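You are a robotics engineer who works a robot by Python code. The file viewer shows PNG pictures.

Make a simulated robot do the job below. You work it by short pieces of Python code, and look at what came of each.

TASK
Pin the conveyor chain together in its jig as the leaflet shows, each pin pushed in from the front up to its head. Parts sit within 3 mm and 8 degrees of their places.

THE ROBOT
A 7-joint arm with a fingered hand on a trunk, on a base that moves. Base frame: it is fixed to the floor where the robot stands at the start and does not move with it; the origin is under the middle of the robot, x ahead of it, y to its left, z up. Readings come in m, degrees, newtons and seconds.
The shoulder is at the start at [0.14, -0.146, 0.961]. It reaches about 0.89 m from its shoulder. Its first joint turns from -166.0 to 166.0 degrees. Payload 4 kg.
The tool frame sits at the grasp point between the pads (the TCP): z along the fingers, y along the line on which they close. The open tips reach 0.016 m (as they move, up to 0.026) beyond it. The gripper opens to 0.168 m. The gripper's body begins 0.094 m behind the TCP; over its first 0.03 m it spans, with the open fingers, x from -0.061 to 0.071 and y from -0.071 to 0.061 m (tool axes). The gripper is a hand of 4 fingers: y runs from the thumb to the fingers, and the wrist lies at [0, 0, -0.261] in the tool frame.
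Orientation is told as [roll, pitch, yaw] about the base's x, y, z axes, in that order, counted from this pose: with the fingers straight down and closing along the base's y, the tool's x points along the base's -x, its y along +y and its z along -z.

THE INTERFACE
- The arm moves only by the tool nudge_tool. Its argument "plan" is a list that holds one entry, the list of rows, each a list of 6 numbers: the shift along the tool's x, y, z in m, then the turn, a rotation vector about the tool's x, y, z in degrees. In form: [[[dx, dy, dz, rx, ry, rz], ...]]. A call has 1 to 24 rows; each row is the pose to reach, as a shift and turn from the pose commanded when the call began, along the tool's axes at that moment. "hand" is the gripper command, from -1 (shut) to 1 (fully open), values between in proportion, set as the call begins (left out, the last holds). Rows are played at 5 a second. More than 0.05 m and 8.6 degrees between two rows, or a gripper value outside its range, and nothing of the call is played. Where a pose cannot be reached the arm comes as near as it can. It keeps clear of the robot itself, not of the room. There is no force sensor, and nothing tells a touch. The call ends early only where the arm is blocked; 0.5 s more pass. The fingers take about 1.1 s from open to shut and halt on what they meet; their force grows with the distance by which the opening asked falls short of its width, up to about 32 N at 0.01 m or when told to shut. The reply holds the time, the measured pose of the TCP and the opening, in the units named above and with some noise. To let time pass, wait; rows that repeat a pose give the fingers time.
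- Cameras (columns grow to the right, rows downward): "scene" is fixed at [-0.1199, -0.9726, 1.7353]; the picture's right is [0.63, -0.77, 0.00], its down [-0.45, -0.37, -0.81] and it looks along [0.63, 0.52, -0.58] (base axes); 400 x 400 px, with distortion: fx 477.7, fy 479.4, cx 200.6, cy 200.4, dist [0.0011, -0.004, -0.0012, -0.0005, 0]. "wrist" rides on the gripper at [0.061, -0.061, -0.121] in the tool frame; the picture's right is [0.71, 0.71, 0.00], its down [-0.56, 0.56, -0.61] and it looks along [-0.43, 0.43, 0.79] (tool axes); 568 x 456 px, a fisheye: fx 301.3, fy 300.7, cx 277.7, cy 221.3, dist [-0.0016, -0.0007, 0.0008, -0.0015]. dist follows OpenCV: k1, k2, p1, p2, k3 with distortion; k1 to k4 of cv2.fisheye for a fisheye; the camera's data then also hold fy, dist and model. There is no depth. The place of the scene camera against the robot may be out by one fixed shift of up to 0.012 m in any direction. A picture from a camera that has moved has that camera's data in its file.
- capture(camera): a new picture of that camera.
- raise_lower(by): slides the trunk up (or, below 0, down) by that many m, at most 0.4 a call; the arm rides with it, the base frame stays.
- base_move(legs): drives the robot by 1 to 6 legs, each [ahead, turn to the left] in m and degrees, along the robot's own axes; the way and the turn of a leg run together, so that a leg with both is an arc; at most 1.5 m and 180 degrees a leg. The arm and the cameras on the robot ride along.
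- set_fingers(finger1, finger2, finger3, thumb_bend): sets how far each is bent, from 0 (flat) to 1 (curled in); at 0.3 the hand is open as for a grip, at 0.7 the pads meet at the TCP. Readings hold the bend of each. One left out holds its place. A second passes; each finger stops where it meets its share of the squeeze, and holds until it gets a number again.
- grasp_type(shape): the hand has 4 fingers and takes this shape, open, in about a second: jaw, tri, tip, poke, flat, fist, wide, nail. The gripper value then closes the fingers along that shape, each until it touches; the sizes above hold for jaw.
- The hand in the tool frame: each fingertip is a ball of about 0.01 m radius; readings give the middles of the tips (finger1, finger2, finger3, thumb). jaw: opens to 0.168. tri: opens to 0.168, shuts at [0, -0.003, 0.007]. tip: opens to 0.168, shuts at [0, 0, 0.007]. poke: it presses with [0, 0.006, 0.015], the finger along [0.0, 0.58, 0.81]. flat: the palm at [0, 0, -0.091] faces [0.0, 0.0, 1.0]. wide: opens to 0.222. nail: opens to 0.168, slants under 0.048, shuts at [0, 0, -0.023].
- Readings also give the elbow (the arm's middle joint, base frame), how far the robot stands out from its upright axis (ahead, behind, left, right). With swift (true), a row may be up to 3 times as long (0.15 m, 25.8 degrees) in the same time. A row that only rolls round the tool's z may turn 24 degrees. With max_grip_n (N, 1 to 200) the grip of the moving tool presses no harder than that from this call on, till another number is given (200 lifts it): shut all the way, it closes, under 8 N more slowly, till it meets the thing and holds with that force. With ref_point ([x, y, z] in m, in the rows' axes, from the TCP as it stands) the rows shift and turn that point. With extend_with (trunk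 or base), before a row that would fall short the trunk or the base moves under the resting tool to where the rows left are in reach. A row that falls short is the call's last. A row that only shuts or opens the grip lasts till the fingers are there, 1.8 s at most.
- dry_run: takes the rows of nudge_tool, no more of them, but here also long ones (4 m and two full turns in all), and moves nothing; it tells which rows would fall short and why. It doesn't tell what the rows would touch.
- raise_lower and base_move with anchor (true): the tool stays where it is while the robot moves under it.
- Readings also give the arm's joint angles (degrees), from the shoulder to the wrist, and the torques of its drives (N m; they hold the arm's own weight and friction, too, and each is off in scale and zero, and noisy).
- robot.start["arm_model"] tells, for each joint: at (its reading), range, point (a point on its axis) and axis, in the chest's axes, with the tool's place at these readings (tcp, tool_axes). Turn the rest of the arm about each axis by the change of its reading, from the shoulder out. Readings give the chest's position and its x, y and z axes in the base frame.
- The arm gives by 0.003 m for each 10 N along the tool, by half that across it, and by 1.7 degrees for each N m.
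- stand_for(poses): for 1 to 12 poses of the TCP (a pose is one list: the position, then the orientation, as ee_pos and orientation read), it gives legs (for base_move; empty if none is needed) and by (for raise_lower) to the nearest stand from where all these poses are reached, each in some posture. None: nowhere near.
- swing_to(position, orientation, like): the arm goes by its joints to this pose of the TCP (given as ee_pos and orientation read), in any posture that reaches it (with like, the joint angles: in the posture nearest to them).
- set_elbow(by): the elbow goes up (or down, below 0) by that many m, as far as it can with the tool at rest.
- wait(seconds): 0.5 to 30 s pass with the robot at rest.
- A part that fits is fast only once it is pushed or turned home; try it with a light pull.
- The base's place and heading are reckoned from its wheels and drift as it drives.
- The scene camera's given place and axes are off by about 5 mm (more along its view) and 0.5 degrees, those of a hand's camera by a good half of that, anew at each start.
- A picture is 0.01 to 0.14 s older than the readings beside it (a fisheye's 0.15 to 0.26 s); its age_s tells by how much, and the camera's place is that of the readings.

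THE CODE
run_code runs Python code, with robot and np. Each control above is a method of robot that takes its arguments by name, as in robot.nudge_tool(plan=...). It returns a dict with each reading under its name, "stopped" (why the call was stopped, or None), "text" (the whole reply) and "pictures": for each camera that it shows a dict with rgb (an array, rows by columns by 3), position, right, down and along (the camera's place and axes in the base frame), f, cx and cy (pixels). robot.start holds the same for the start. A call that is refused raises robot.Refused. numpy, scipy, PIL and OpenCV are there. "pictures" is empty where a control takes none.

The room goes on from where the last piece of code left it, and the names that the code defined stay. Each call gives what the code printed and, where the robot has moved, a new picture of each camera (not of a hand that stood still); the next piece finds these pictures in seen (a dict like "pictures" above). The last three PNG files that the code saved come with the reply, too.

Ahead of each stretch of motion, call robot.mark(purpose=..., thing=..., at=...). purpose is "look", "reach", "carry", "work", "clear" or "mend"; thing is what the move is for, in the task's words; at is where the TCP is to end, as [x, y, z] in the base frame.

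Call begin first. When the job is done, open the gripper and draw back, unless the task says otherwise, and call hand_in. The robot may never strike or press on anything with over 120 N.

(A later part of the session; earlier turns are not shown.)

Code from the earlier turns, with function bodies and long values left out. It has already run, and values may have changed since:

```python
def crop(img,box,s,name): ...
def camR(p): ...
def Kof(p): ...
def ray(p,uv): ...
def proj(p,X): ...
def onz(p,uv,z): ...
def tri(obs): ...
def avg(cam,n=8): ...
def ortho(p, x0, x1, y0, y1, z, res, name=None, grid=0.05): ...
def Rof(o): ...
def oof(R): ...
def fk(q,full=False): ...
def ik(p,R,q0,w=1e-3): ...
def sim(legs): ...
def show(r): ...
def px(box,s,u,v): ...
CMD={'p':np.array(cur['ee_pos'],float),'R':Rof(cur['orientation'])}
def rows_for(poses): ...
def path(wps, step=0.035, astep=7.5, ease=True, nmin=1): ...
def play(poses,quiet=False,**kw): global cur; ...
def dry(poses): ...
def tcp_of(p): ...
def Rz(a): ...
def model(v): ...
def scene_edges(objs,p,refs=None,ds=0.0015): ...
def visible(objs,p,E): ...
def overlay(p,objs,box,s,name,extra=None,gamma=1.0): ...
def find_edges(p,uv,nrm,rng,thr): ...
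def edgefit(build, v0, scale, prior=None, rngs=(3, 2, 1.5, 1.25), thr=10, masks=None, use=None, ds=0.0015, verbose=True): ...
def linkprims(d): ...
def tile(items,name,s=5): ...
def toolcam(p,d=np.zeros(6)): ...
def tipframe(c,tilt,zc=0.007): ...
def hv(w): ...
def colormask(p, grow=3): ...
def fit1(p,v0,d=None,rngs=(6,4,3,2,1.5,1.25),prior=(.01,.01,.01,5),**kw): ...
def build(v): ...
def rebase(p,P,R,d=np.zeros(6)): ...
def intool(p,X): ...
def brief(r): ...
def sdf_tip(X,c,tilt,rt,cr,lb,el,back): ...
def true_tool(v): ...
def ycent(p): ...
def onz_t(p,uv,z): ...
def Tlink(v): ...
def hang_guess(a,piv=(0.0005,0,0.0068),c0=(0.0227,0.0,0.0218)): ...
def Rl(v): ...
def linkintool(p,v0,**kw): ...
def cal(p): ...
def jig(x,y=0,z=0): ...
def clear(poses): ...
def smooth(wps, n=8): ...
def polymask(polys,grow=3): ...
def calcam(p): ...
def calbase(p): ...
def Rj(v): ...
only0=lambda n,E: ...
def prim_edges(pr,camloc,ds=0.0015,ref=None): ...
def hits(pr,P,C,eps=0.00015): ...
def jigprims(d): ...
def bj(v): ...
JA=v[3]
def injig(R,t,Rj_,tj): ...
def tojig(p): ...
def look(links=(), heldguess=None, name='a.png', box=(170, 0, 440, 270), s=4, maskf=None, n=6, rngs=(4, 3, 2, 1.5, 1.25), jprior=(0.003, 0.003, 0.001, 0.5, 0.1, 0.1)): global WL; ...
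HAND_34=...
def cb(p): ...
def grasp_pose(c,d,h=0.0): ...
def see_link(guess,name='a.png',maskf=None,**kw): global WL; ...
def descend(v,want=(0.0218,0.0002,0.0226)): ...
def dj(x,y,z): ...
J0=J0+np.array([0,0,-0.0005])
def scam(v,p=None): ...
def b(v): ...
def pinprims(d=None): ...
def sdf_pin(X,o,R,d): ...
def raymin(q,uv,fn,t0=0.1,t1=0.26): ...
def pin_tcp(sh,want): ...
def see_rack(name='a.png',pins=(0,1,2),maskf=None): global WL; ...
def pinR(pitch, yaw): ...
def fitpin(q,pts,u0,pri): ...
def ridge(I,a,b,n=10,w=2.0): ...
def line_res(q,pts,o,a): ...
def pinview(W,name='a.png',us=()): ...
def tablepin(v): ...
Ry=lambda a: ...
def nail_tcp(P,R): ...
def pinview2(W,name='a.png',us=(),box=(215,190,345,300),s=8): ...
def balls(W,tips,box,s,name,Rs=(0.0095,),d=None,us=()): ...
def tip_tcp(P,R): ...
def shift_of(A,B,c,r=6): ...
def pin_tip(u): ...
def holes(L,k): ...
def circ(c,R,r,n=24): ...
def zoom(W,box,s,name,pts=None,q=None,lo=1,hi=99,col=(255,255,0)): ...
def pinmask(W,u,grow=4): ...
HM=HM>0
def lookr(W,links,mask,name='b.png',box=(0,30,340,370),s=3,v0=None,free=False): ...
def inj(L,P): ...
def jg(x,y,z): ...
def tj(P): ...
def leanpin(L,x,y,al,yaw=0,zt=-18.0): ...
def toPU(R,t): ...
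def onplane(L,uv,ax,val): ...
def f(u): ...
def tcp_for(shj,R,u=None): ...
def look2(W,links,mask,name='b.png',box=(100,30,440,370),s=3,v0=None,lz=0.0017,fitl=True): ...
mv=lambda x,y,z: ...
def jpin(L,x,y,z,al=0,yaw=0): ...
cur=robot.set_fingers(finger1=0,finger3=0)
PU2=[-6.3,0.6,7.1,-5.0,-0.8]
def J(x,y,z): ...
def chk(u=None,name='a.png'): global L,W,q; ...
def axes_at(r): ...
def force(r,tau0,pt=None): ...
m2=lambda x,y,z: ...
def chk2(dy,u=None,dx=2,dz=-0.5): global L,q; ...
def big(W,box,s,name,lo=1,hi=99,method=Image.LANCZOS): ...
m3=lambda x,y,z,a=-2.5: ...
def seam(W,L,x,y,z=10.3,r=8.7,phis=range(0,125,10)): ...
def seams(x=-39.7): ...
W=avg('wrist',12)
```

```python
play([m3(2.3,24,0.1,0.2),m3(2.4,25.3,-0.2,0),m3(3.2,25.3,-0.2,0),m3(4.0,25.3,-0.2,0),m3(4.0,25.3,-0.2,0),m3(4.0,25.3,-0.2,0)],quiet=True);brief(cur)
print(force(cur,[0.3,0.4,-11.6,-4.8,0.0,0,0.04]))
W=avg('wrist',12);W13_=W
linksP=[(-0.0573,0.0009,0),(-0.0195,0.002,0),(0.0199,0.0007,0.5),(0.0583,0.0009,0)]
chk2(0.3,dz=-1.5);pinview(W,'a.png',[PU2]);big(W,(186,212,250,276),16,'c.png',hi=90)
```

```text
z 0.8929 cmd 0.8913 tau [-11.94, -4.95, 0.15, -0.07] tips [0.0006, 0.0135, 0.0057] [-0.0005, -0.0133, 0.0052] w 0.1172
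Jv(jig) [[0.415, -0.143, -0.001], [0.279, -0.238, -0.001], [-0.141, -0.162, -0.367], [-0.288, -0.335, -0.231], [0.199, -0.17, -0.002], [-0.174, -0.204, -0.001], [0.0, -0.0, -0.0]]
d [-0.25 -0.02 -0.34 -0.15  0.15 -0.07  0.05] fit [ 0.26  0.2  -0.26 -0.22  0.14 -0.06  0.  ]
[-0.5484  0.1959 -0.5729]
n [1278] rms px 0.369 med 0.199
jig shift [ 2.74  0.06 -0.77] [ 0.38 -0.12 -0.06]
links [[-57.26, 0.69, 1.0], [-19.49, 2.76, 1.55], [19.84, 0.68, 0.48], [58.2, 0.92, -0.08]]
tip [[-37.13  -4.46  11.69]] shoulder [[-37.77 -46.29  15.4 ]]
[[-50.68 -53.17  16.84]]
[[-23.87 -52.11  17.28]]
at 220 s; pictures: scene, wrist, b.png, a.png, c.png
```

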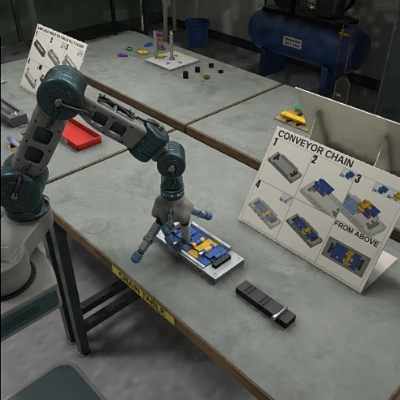

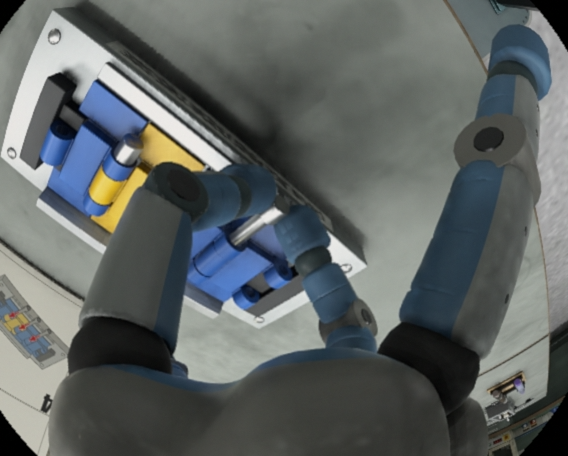

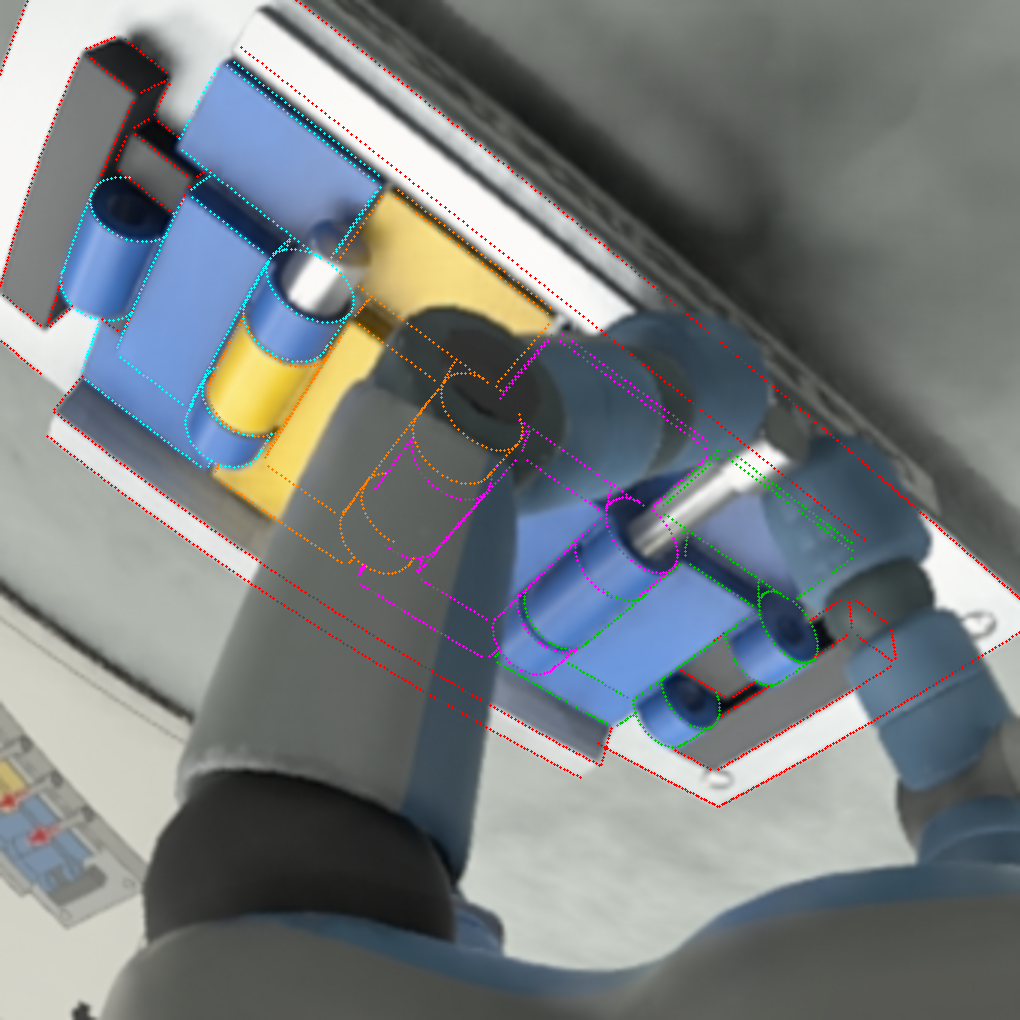

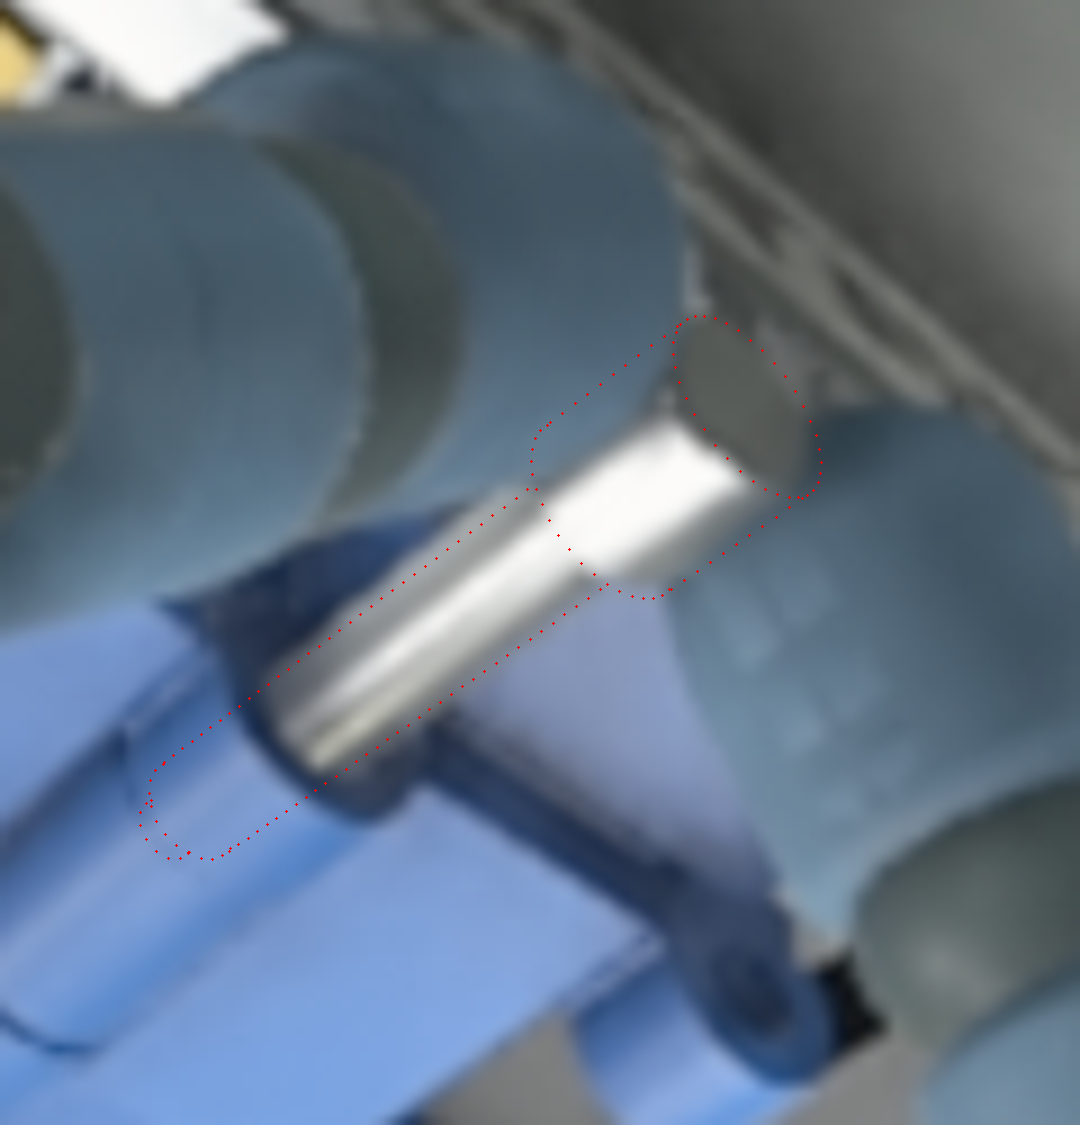

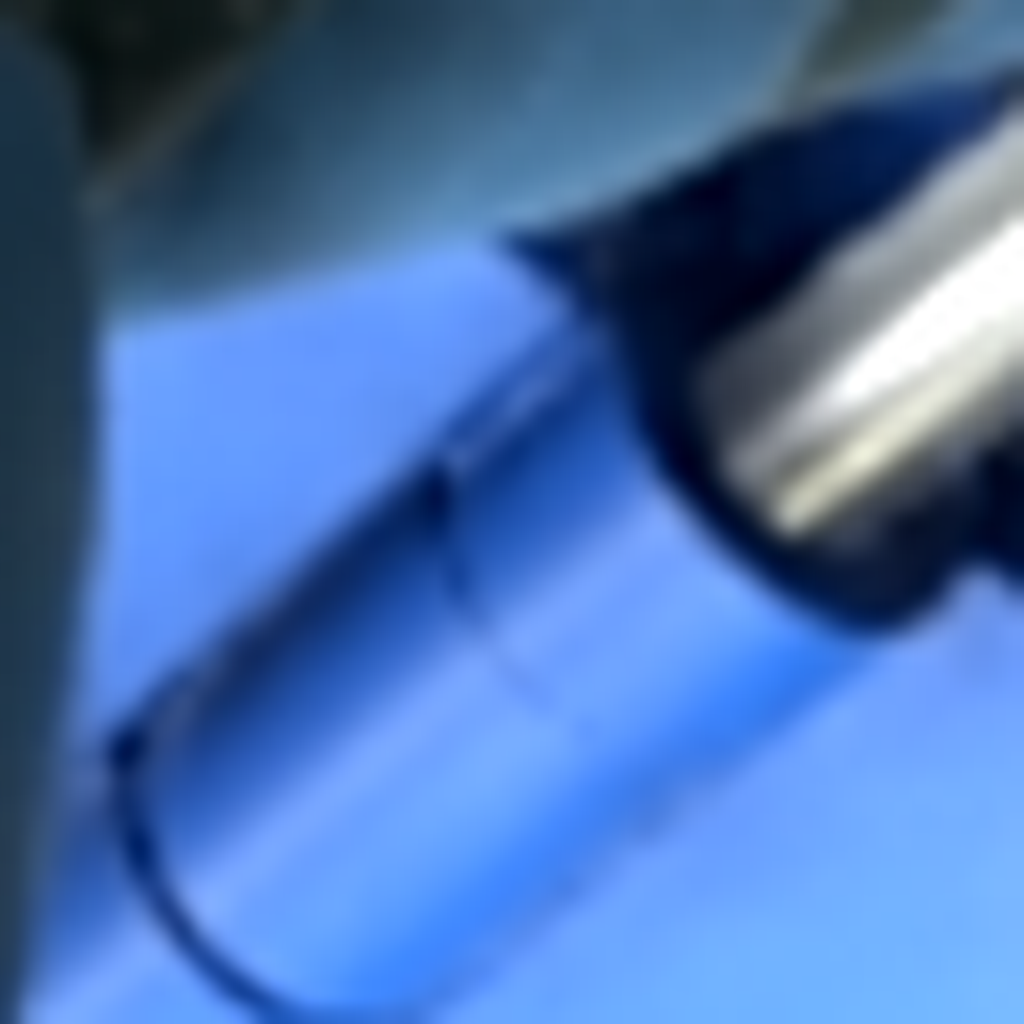

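```python
robot.mark(purpose='clear',thing='pin',at=[float(x) for x in mv(3.7,7,1.0)[0]])
play([m3(4.0,25.3,0.1,0),m3(4.0,25.3,0.8,0),m3(4.0,21,1.0,-0.3),m3(3.8,13,1.0,-0.7),m3(3.7,7,1.0,-1),m3(3.7,7,1.0,-1),m3(3.7,7,1.0,-1)],hand=hv(0.022),max_grip_n=200,quiet=True);brief(cur)
W=avg('wrist',12);W14_=W
linksP=[(-0.0573,0.0007,0),(-0.019,0.0007,0),(0.0199,0.0007,0.5),(0.0583,0.0009,0)]
L=look2(W,linksP,HM|HAND_34,name='b.png',box=(20,60,360,400));q=L['q']
overlay(q,[jpin(L,-38.1,-46.3,10.1)],(170,180,310,320),8,'a.png',gamma=0.7)
for k in(1,3): print(inj(L,CMD['p']+CMD['R']@np.array(cur['fingertips'][k])).round(2))
```

```text
z 0.893 cmd 0.8926 tau [-10.77, -4.96, 0.19, 0.1] tips [0.0001, 0.0204, 0.0067] [0.0006, -0.0193, 0.0076] w 0.022
n [1175] rms px 0.364 med 0.184
jig shift [ 1.9   0.12 -0.51] [ 0.26 -0.15 -0.08]
links [[-57.13, 0.55, 1.17], [-19.95, 0.83, 0.15], [20.11, 0.98, 0.42], [58.27, 0.8, 0.17]]
[[-56.9  -71.01  16.94]]
[[-17.2  -71.48  15.94]]
at 222 s; pictures: scene, wrist, b.png, a.png
```

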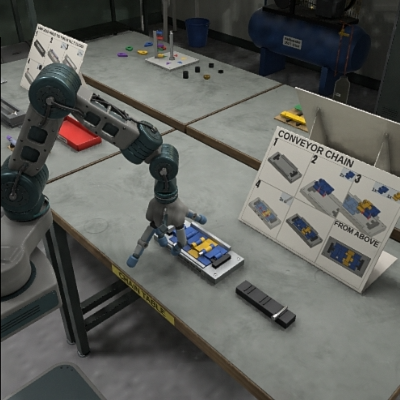

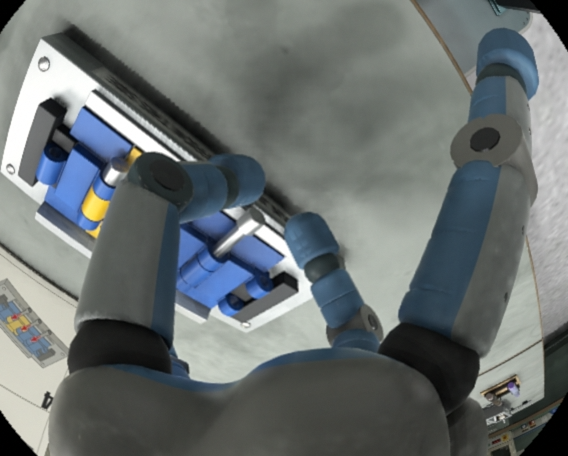

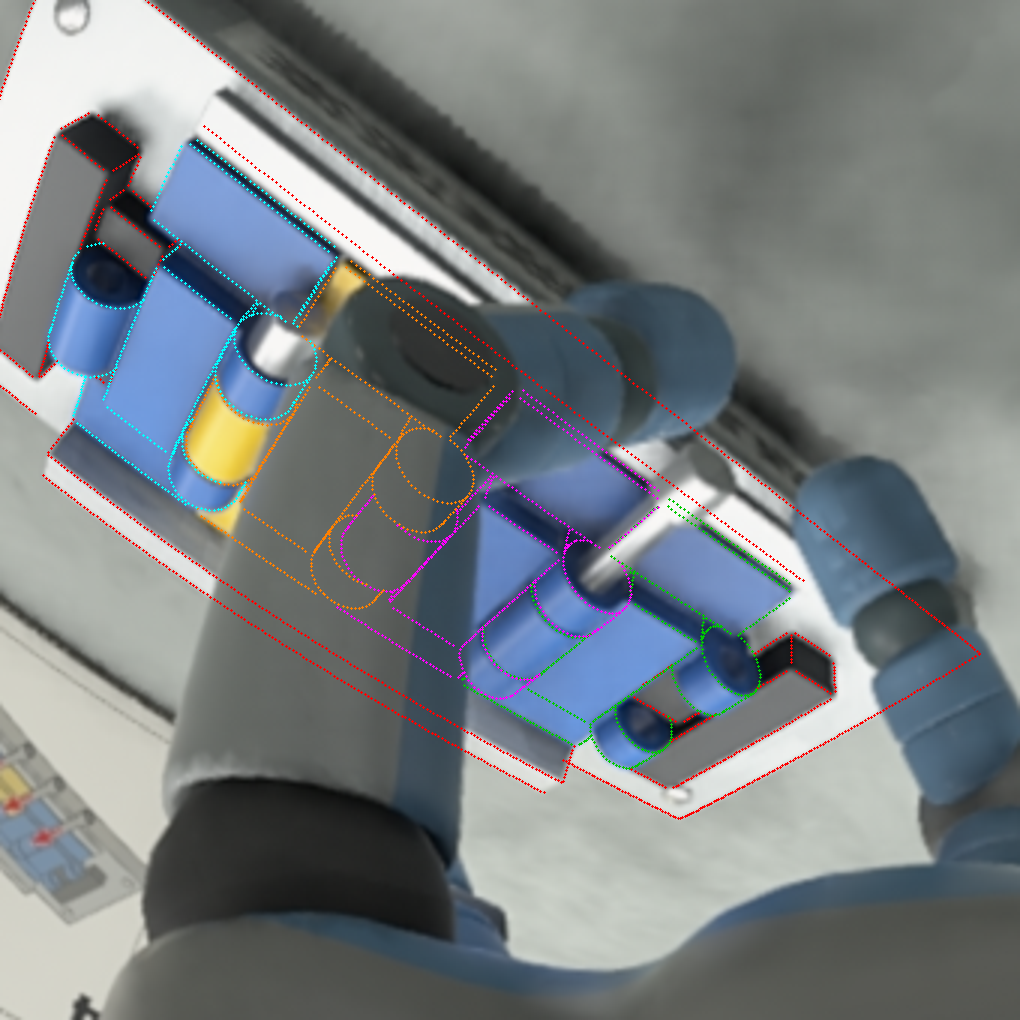

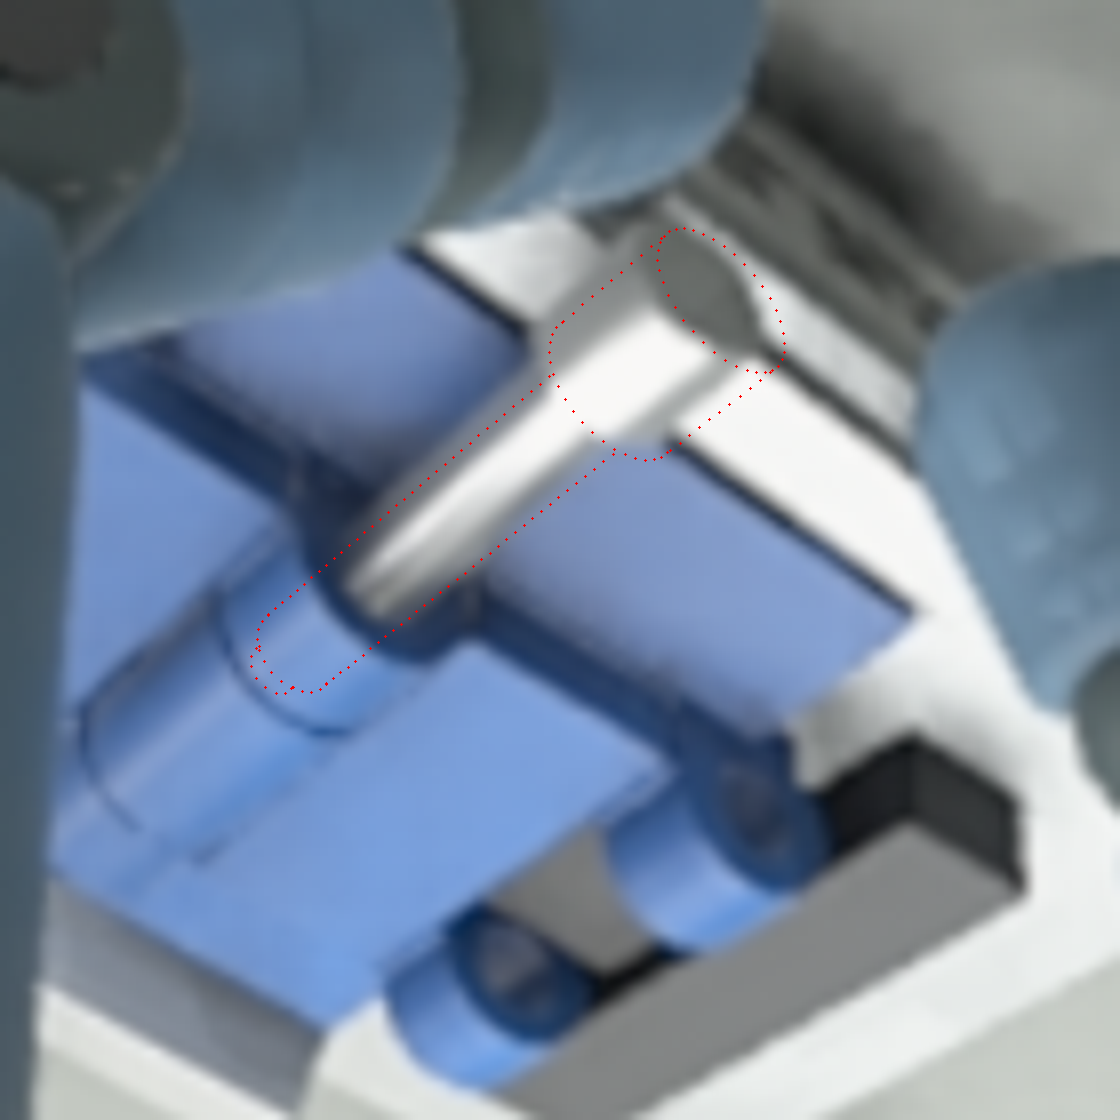

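```python
robot.mark(purpose='work',thing='pin',at=[float(x) for x in mv(3.2,43,0.9)[0]])
cur=robot.set_fingers(finger1=0,finger3=0,finger2=0.705,thumb_bend=0.70);brief(cur);print(cur['bend'])
for k in(1,3): print(inj(L,CMD['p']+CMD['R']@np.array(cur['fingertips'][k])).round(2))
```

```text
z 0.8933 cmd 0.8926 tau [-10.83, -4.83, 0.13, 0.09] tips [0.0, 0.0101, 0.0069] [-0.0003, -0.0096, 0.0069] w 0.1134
[0.0, 0.7, 0.0, 0.7]
[[-46.6  -70.91  16.72]]
[[-26.9  -70.59  16.68]]
at 223 s; pictures: scene, wrist
```

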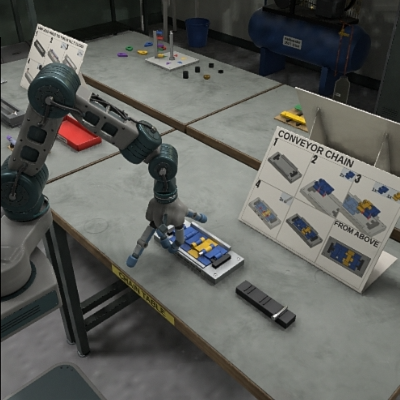

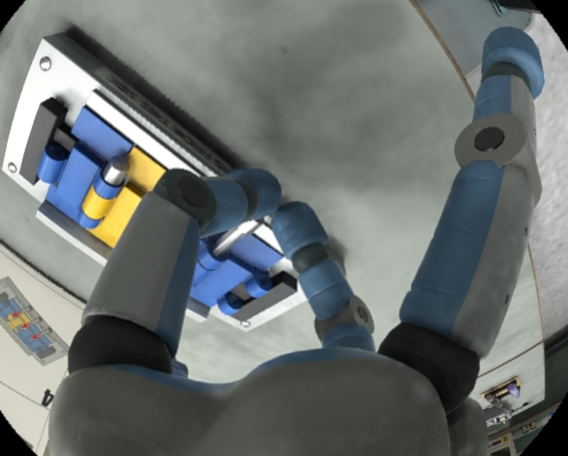

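```python
play([m3(3.5,10,1.6,-1),m3(3.4,14,1.7,-1),m3(3.3,18,1.7,-1),m3(3.1,22,1.7,-1),m3(3.0,26,1.7,-1),m3(2.9,29,1.6,-1),m3(2.8,31.5,1.6,-1),m3(2.8,31.5,1.6,-1),m3(2.8,31.5,1.6,-1)],quiet=True);brief(cur)
print(force(cur,[0.3,0.4,-11.9,-4.9,0.05,0,0.04]),cur['bend'])
W=avg('wrist',8)
linksP=[(-0.0572,0.0007,0),(-0.0198,0.0007,0),(0.0199,0.0007,0.5),(0.0583,0.0009,0)]
L=look2(W,linksP,HM,name='b.png',box=(60,20,400,360));q=L['q']
for k in(1,3): print(inj(L,CMD['p']+CMD['R']@np.array(cur['fingertips'][k])).round(2))
overlay(q,[],(190,160,330,300),8,'a.png',gamma=0.7)
```

```text
z 0.894 cmd 0.8931 tau [-11.88, -4.61, 0.0, -0.08] tips [0.0, 0.0101, 0.0069] [-0.0003, -0.0096, 0.0069] w 0.1134
Jv(jig) [[0.421, -0.142, -0.001], [0.284, -0.237, -0.001], [-0.139, -0.162, -0.371], [-0.286, -0.336, -0.236], [0.204, -0.17, -0.004], [-0.171, -0.206, -0.006], [-0.0, -0.0, -0.0]]
d [-0.27  0.22  0.02  0.29 -0.05 -0.08  0.01] fit [-0.05 -0.07  0.24  0.09 -0.05 -0.05 -0.  ]
[ 0.0172 -0.2887  0.7683] [0.0, 0.7, 0.0, 0.7]
n [1371] rms px 0.372 med 0.215
jig shift [ 2.32 -0.03 -1.12] [ 0.45  0.27 -0.01]
links [[-57.14, 0.94, 1.39], [-19.92, 1.4, 2.27], [19.81, 0.7, 0.37], [58.21, 0.93, -0.12]]
[[-48.22 -46.12  17.35]]
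[[-28.52 -45.87  17.45]]
at 225 s; pictures: scene, wrist, b.png, a.png
```

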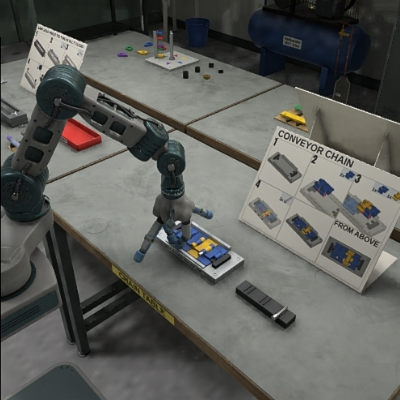

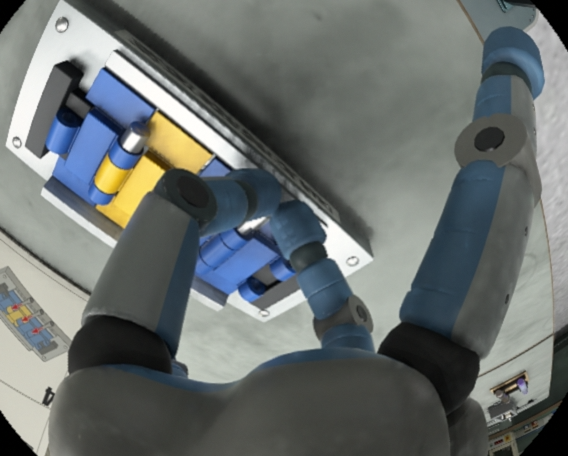

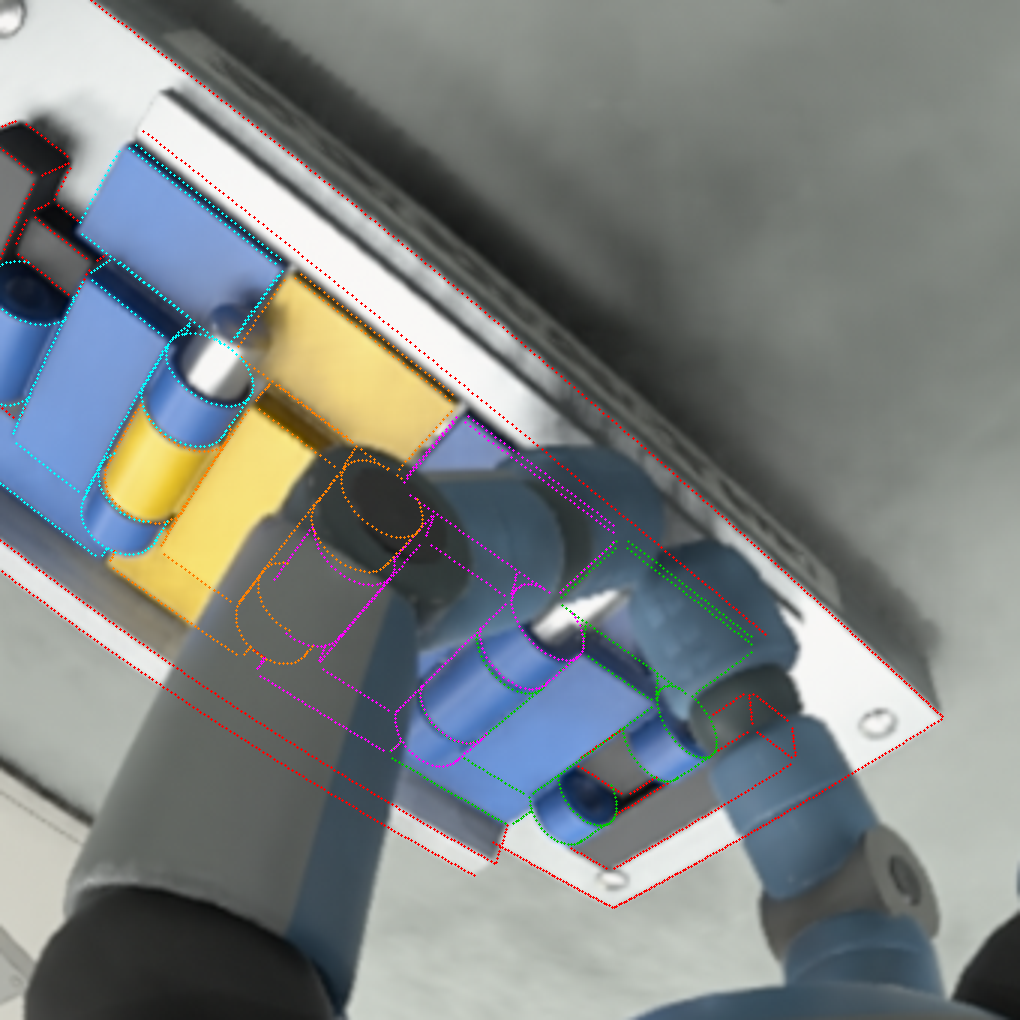

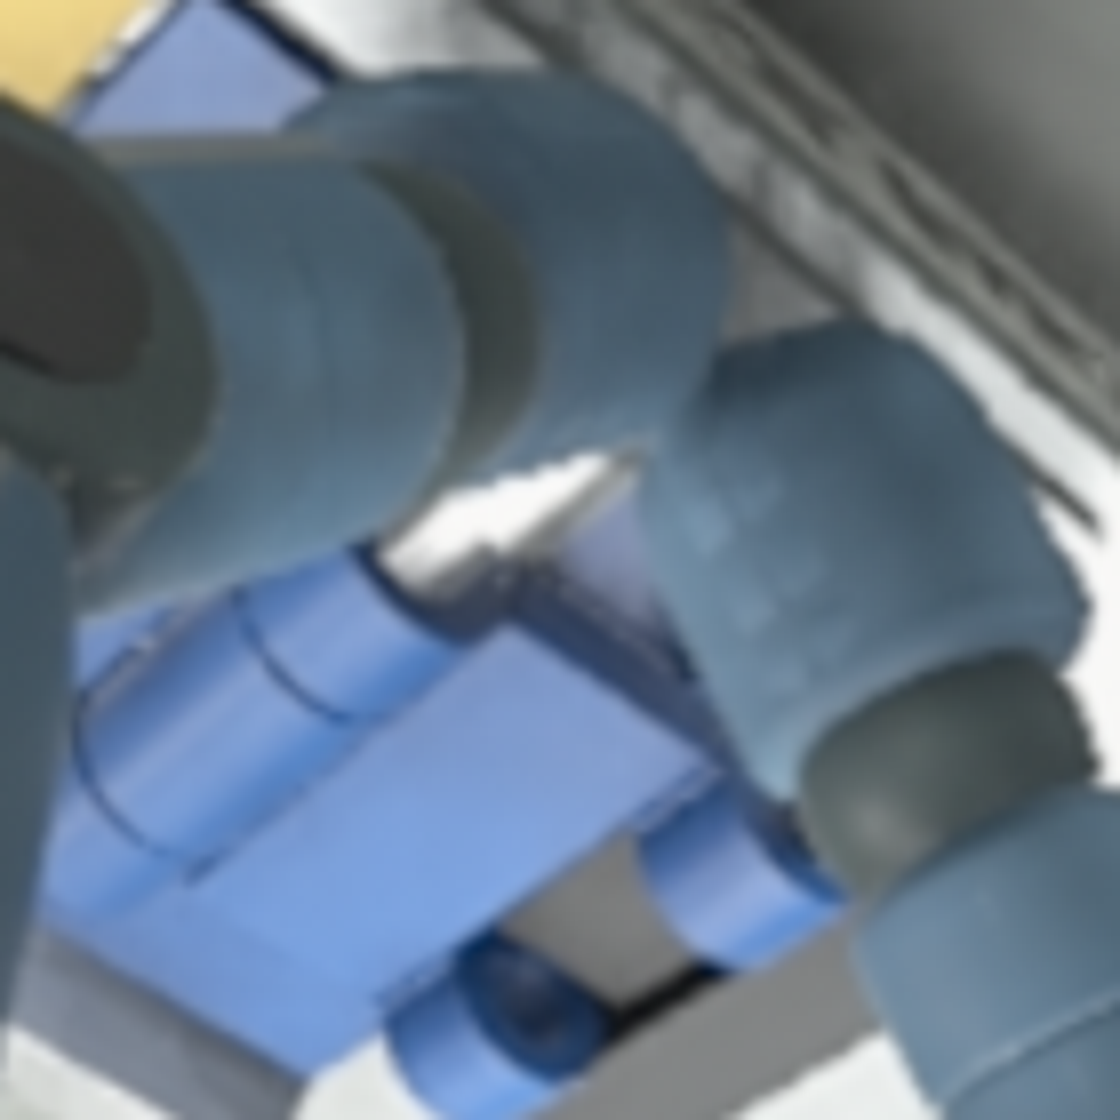

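```python
play([m3(2.8,34.5,1.3,-1),m3(2.8,37.5,1.0,-1),m3(2.8,39.5,0.9,-1),m3(2.8,41,0.9,-1),m3(2.8,41,0.9,-1),m3(2.8,41,0.9,-1)],quiet=True);brief(cur)
print(force(cur,[0.3,0.4,-12.0,-4.8,0.05,0,0.04]),cur['bend'])
W=avg('wrist',8)
def fitpush(dy):
    global L,q
    L=look2(W,linksP,HM,name='b.png',box=(60,20,400,360),v0=np.r_[J0+dj(2.2,dy,-0.9),JA+0.45,0.2,0.]);q=L['q']
    for k in(1,3): print(inj(L,CMD['p']+CMD['R']@np.array(cur['fingertips'][k])).round(2))
fitpush(1.0)
overlay(q,[],(190,160,330,300),8,'a.png',gamma=0.7)
```

```text
z 0.8945 cmd 0.8923 tau [-11.9, -5.5, -0.33, -0.48] tips [0.0, 0.0101, 0.0069] [-0.0003, -0.0086, 0.0087] w 0.1136
Jv(jig) [[0.43, -0.143, -0.001], [0.293, -0.236, -0.001], [-0.136, -0.164, -0.377], [-0.279, -0.338, -0.238], [0.205, -0.165, -0.003], [-0.168, -0.208, -0.006], [-0.0, -0.0, -0.0]]
d [-0.6  -0.54  0.1  -0.7  -0.38 -0.48  0.03] fit [-0.33 -0.55 -0.03 -0.58 -0.38 -0.49 -0.  ]
[-0.0267 -2.3698  0.9587] [0.0, 0.7, 0.0, 0.7]
n [1406] rms px 0.372 med 0.208
jig shift [ 1.84  0.45 -1.23] [ 0.47  0.29 -0.07]
links [[-56.75, 0.46, 0.61], [-18.51, 1.03, 0.07], [19.75, 0.84, 0.07], [58.14, 0.89, -0.16]]
[[-47.73 -37.08  16.73]]
[[-29.02 -36.81  15.03]]
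at 227 s; pictures: scene, wrist, b.png, a.png
```

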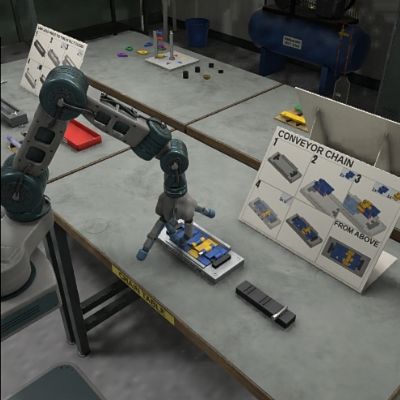

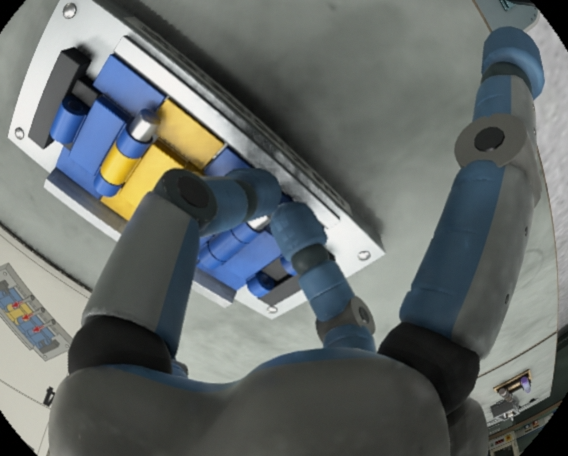

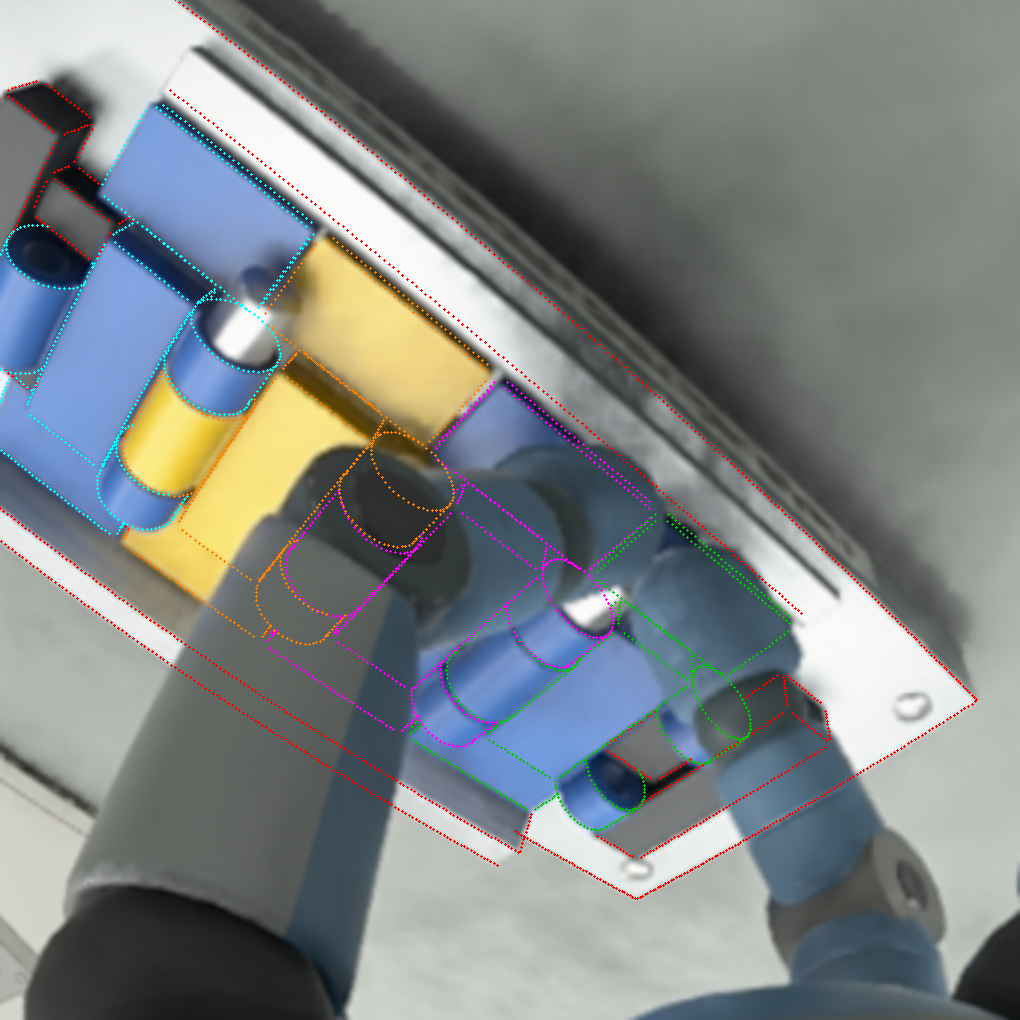

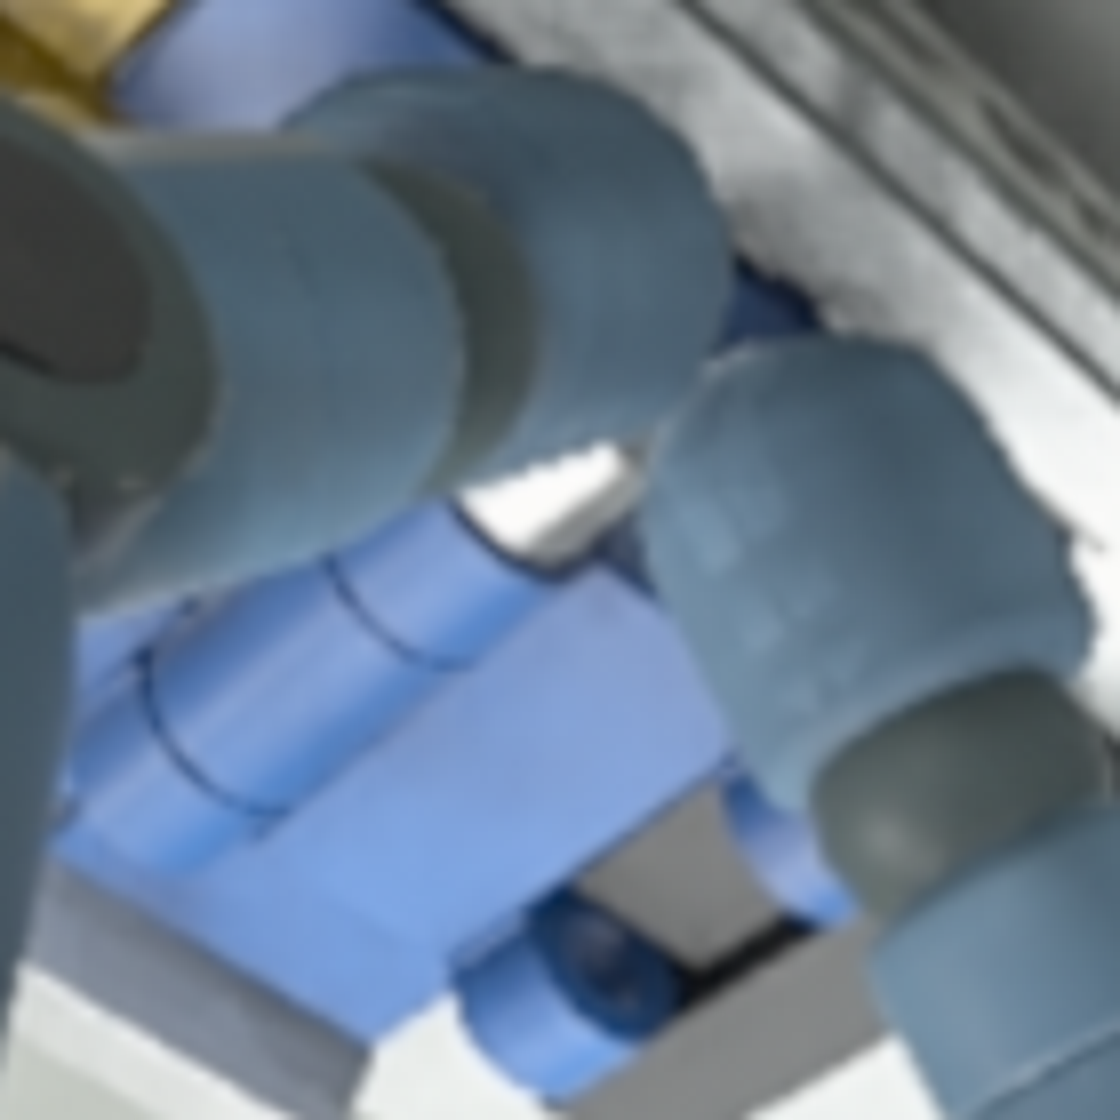

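```python
play([m3(2.8,42.5,0.9,-1),m3(2.8,43.8,0.9,-1),m3(2.8,43.8,0.9,-1),m3(2.8,43.8,0.9,-1)],quiet=True);brief(cur)
print(force(cur,[0.3,0.4,-12.0,-4.8,0.05,0,0.04]),cur['bend'])
W=avg('wrist',8)
linksP=[(-0.0568,0.0007,0),(-0.0186,0.0007,0),(0.0198,0.0007,0.2),(0.0582,0.0009,0)]
fitpush(2.8)
overlay(q,[],(190,160,330,300),8,'a.png',gamma=0.7)
```

```text
z 0.8943 cmd 0.8923 tau [-11.44, -5.64, -0.4, -0.78] tips [0.0, 0.0108, 0.0071] [0.0002, -0.01, 0.0048] w 0.1133
Jv(jig) [[0.432, -0.142, -0.001], [0.294, -0.235, -0.001], [-0.135, -0.164, -0.378], [-0.277, -0.339, -0.238], [0.205, -0.164, -0.003], [-0.167, -0.209, -0.005], [-0.0, -0.0, -0.0]]
d [-0.41 -0.65  0.56 -0.84 -0.45 -0.78  0.02] fit [-0.27 -0.66  0.38 -0.68 -0.45 -0.8  -0.  ]
[-0.5244 -3.4707  2.7059] [0.0, 0.69, 0.0, 0.69]
n [1392] rms px 0.383 med 0.208
jig shift [ 2.17  1.68 -1.18] [ 0.46  0.28 -0.11]
links [[-56.73, 0.5, 0.47], [-18.56, 0.96, 0.13], [19.74, 0.85, 0.04], [58.12, 0.91, -0.1]]
[[-48.75 -35.5   16.5 ]]
[[-27.96 -35.8   18.9 ]]
at 228 s; pictures: scene, wrist, b.png, a.png
```

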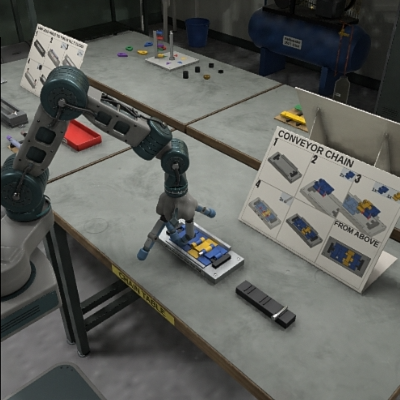

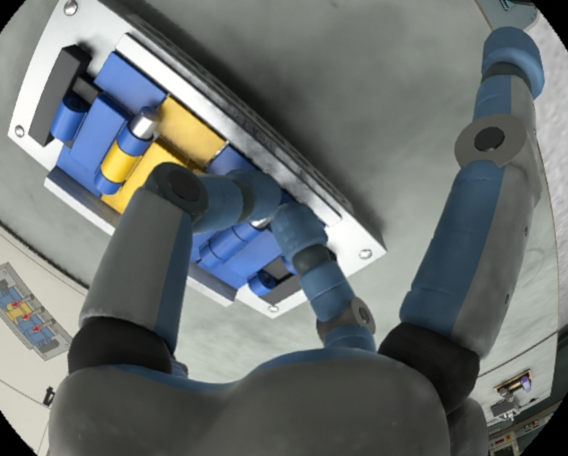

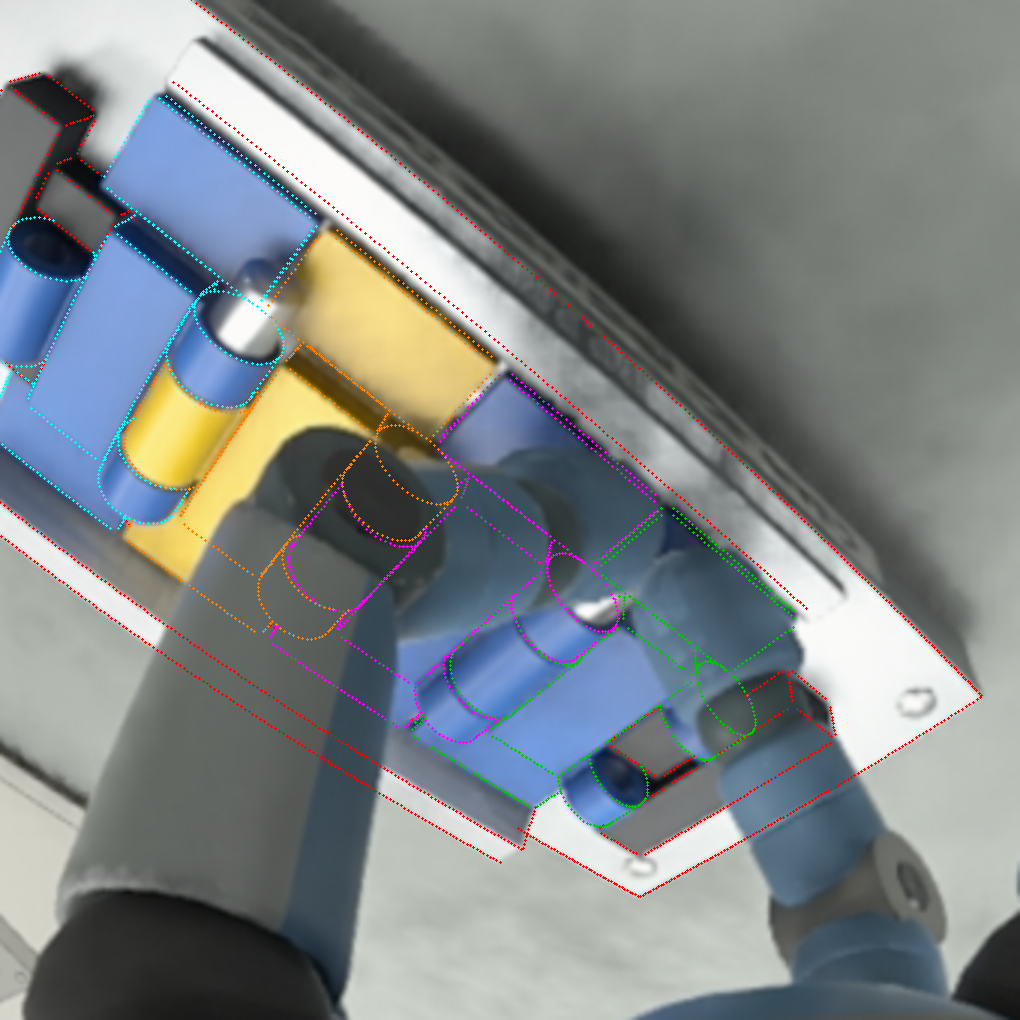

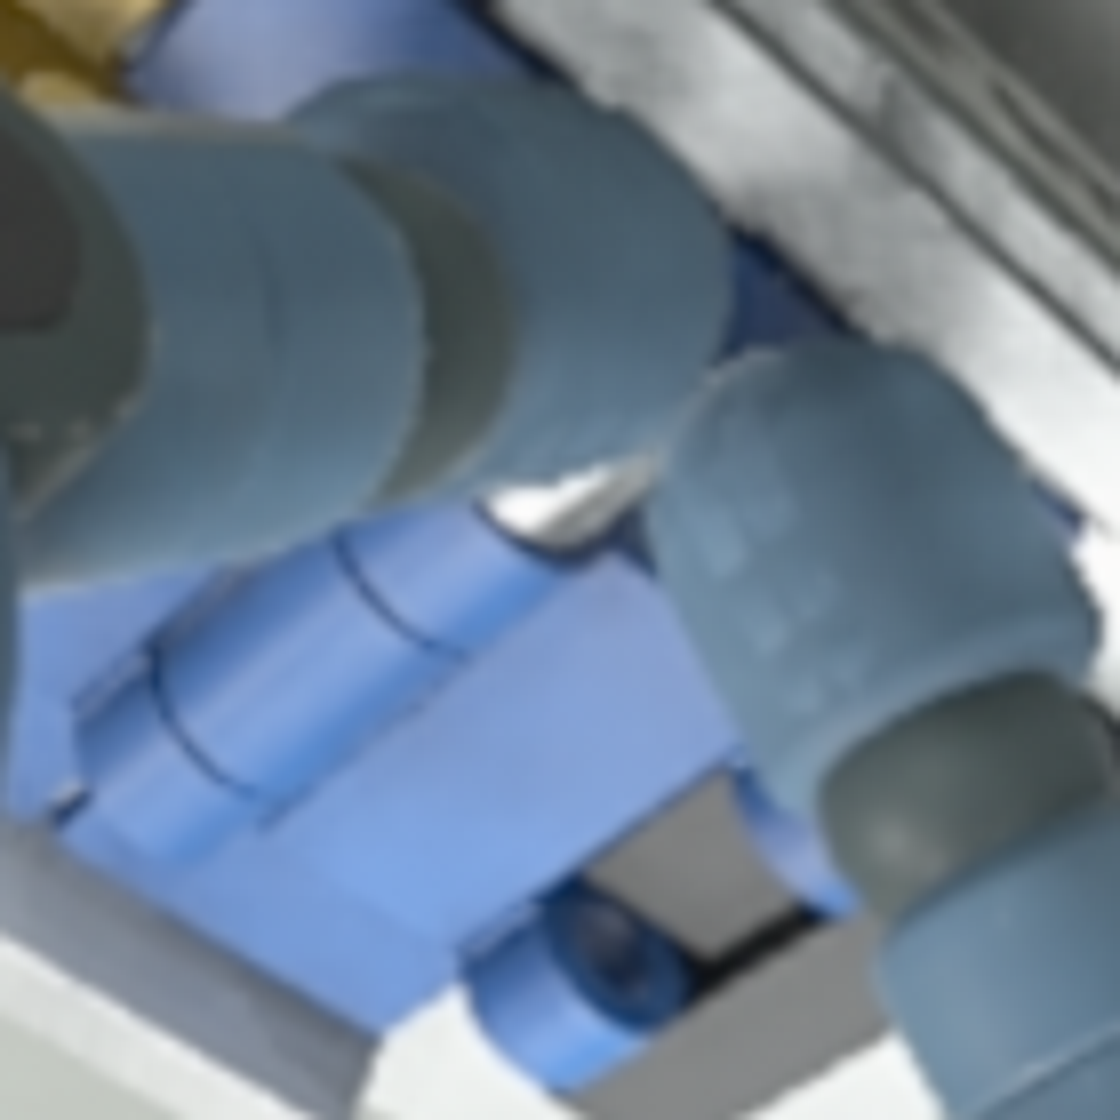

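```python
W=avg('wrist',16);fitpush(1.7)
h,Rl=holes(L,4);hj=inj(L,h)[0];print(hj)
overlay(q,[jpin(L,hj[0],hj[1],hj[2])],(112,95,172,155),18,'a.png',gamma=0.7)
pts=np.r_[circ(h,Rl,0.0086)]
zoom(W,(112,95,172,155),18,'c.png',pts,q)
print(inj(L,q['position']))
```

```text
n [1395] rms px 0.384 med 0.21
jig shift [ 2.18  1.68 -1.18] [ 0.46  0.28 -0.12]
links [[-56.75, 0.48, 0.39], [-18.58, 0.97, 0.14], [19.72, 0.85, 0.03], [58.11, 0.91, -0.1]]
[[-48.76 -35.49  16.5 ]]
[[-27.97 -35.79  18.91]]
[ 39.4572 -20.0255  10.2252]
[[  22.5005 -101.1099  140.3357]]
at 228 s; pictures: b.png, a.png, c.png
```

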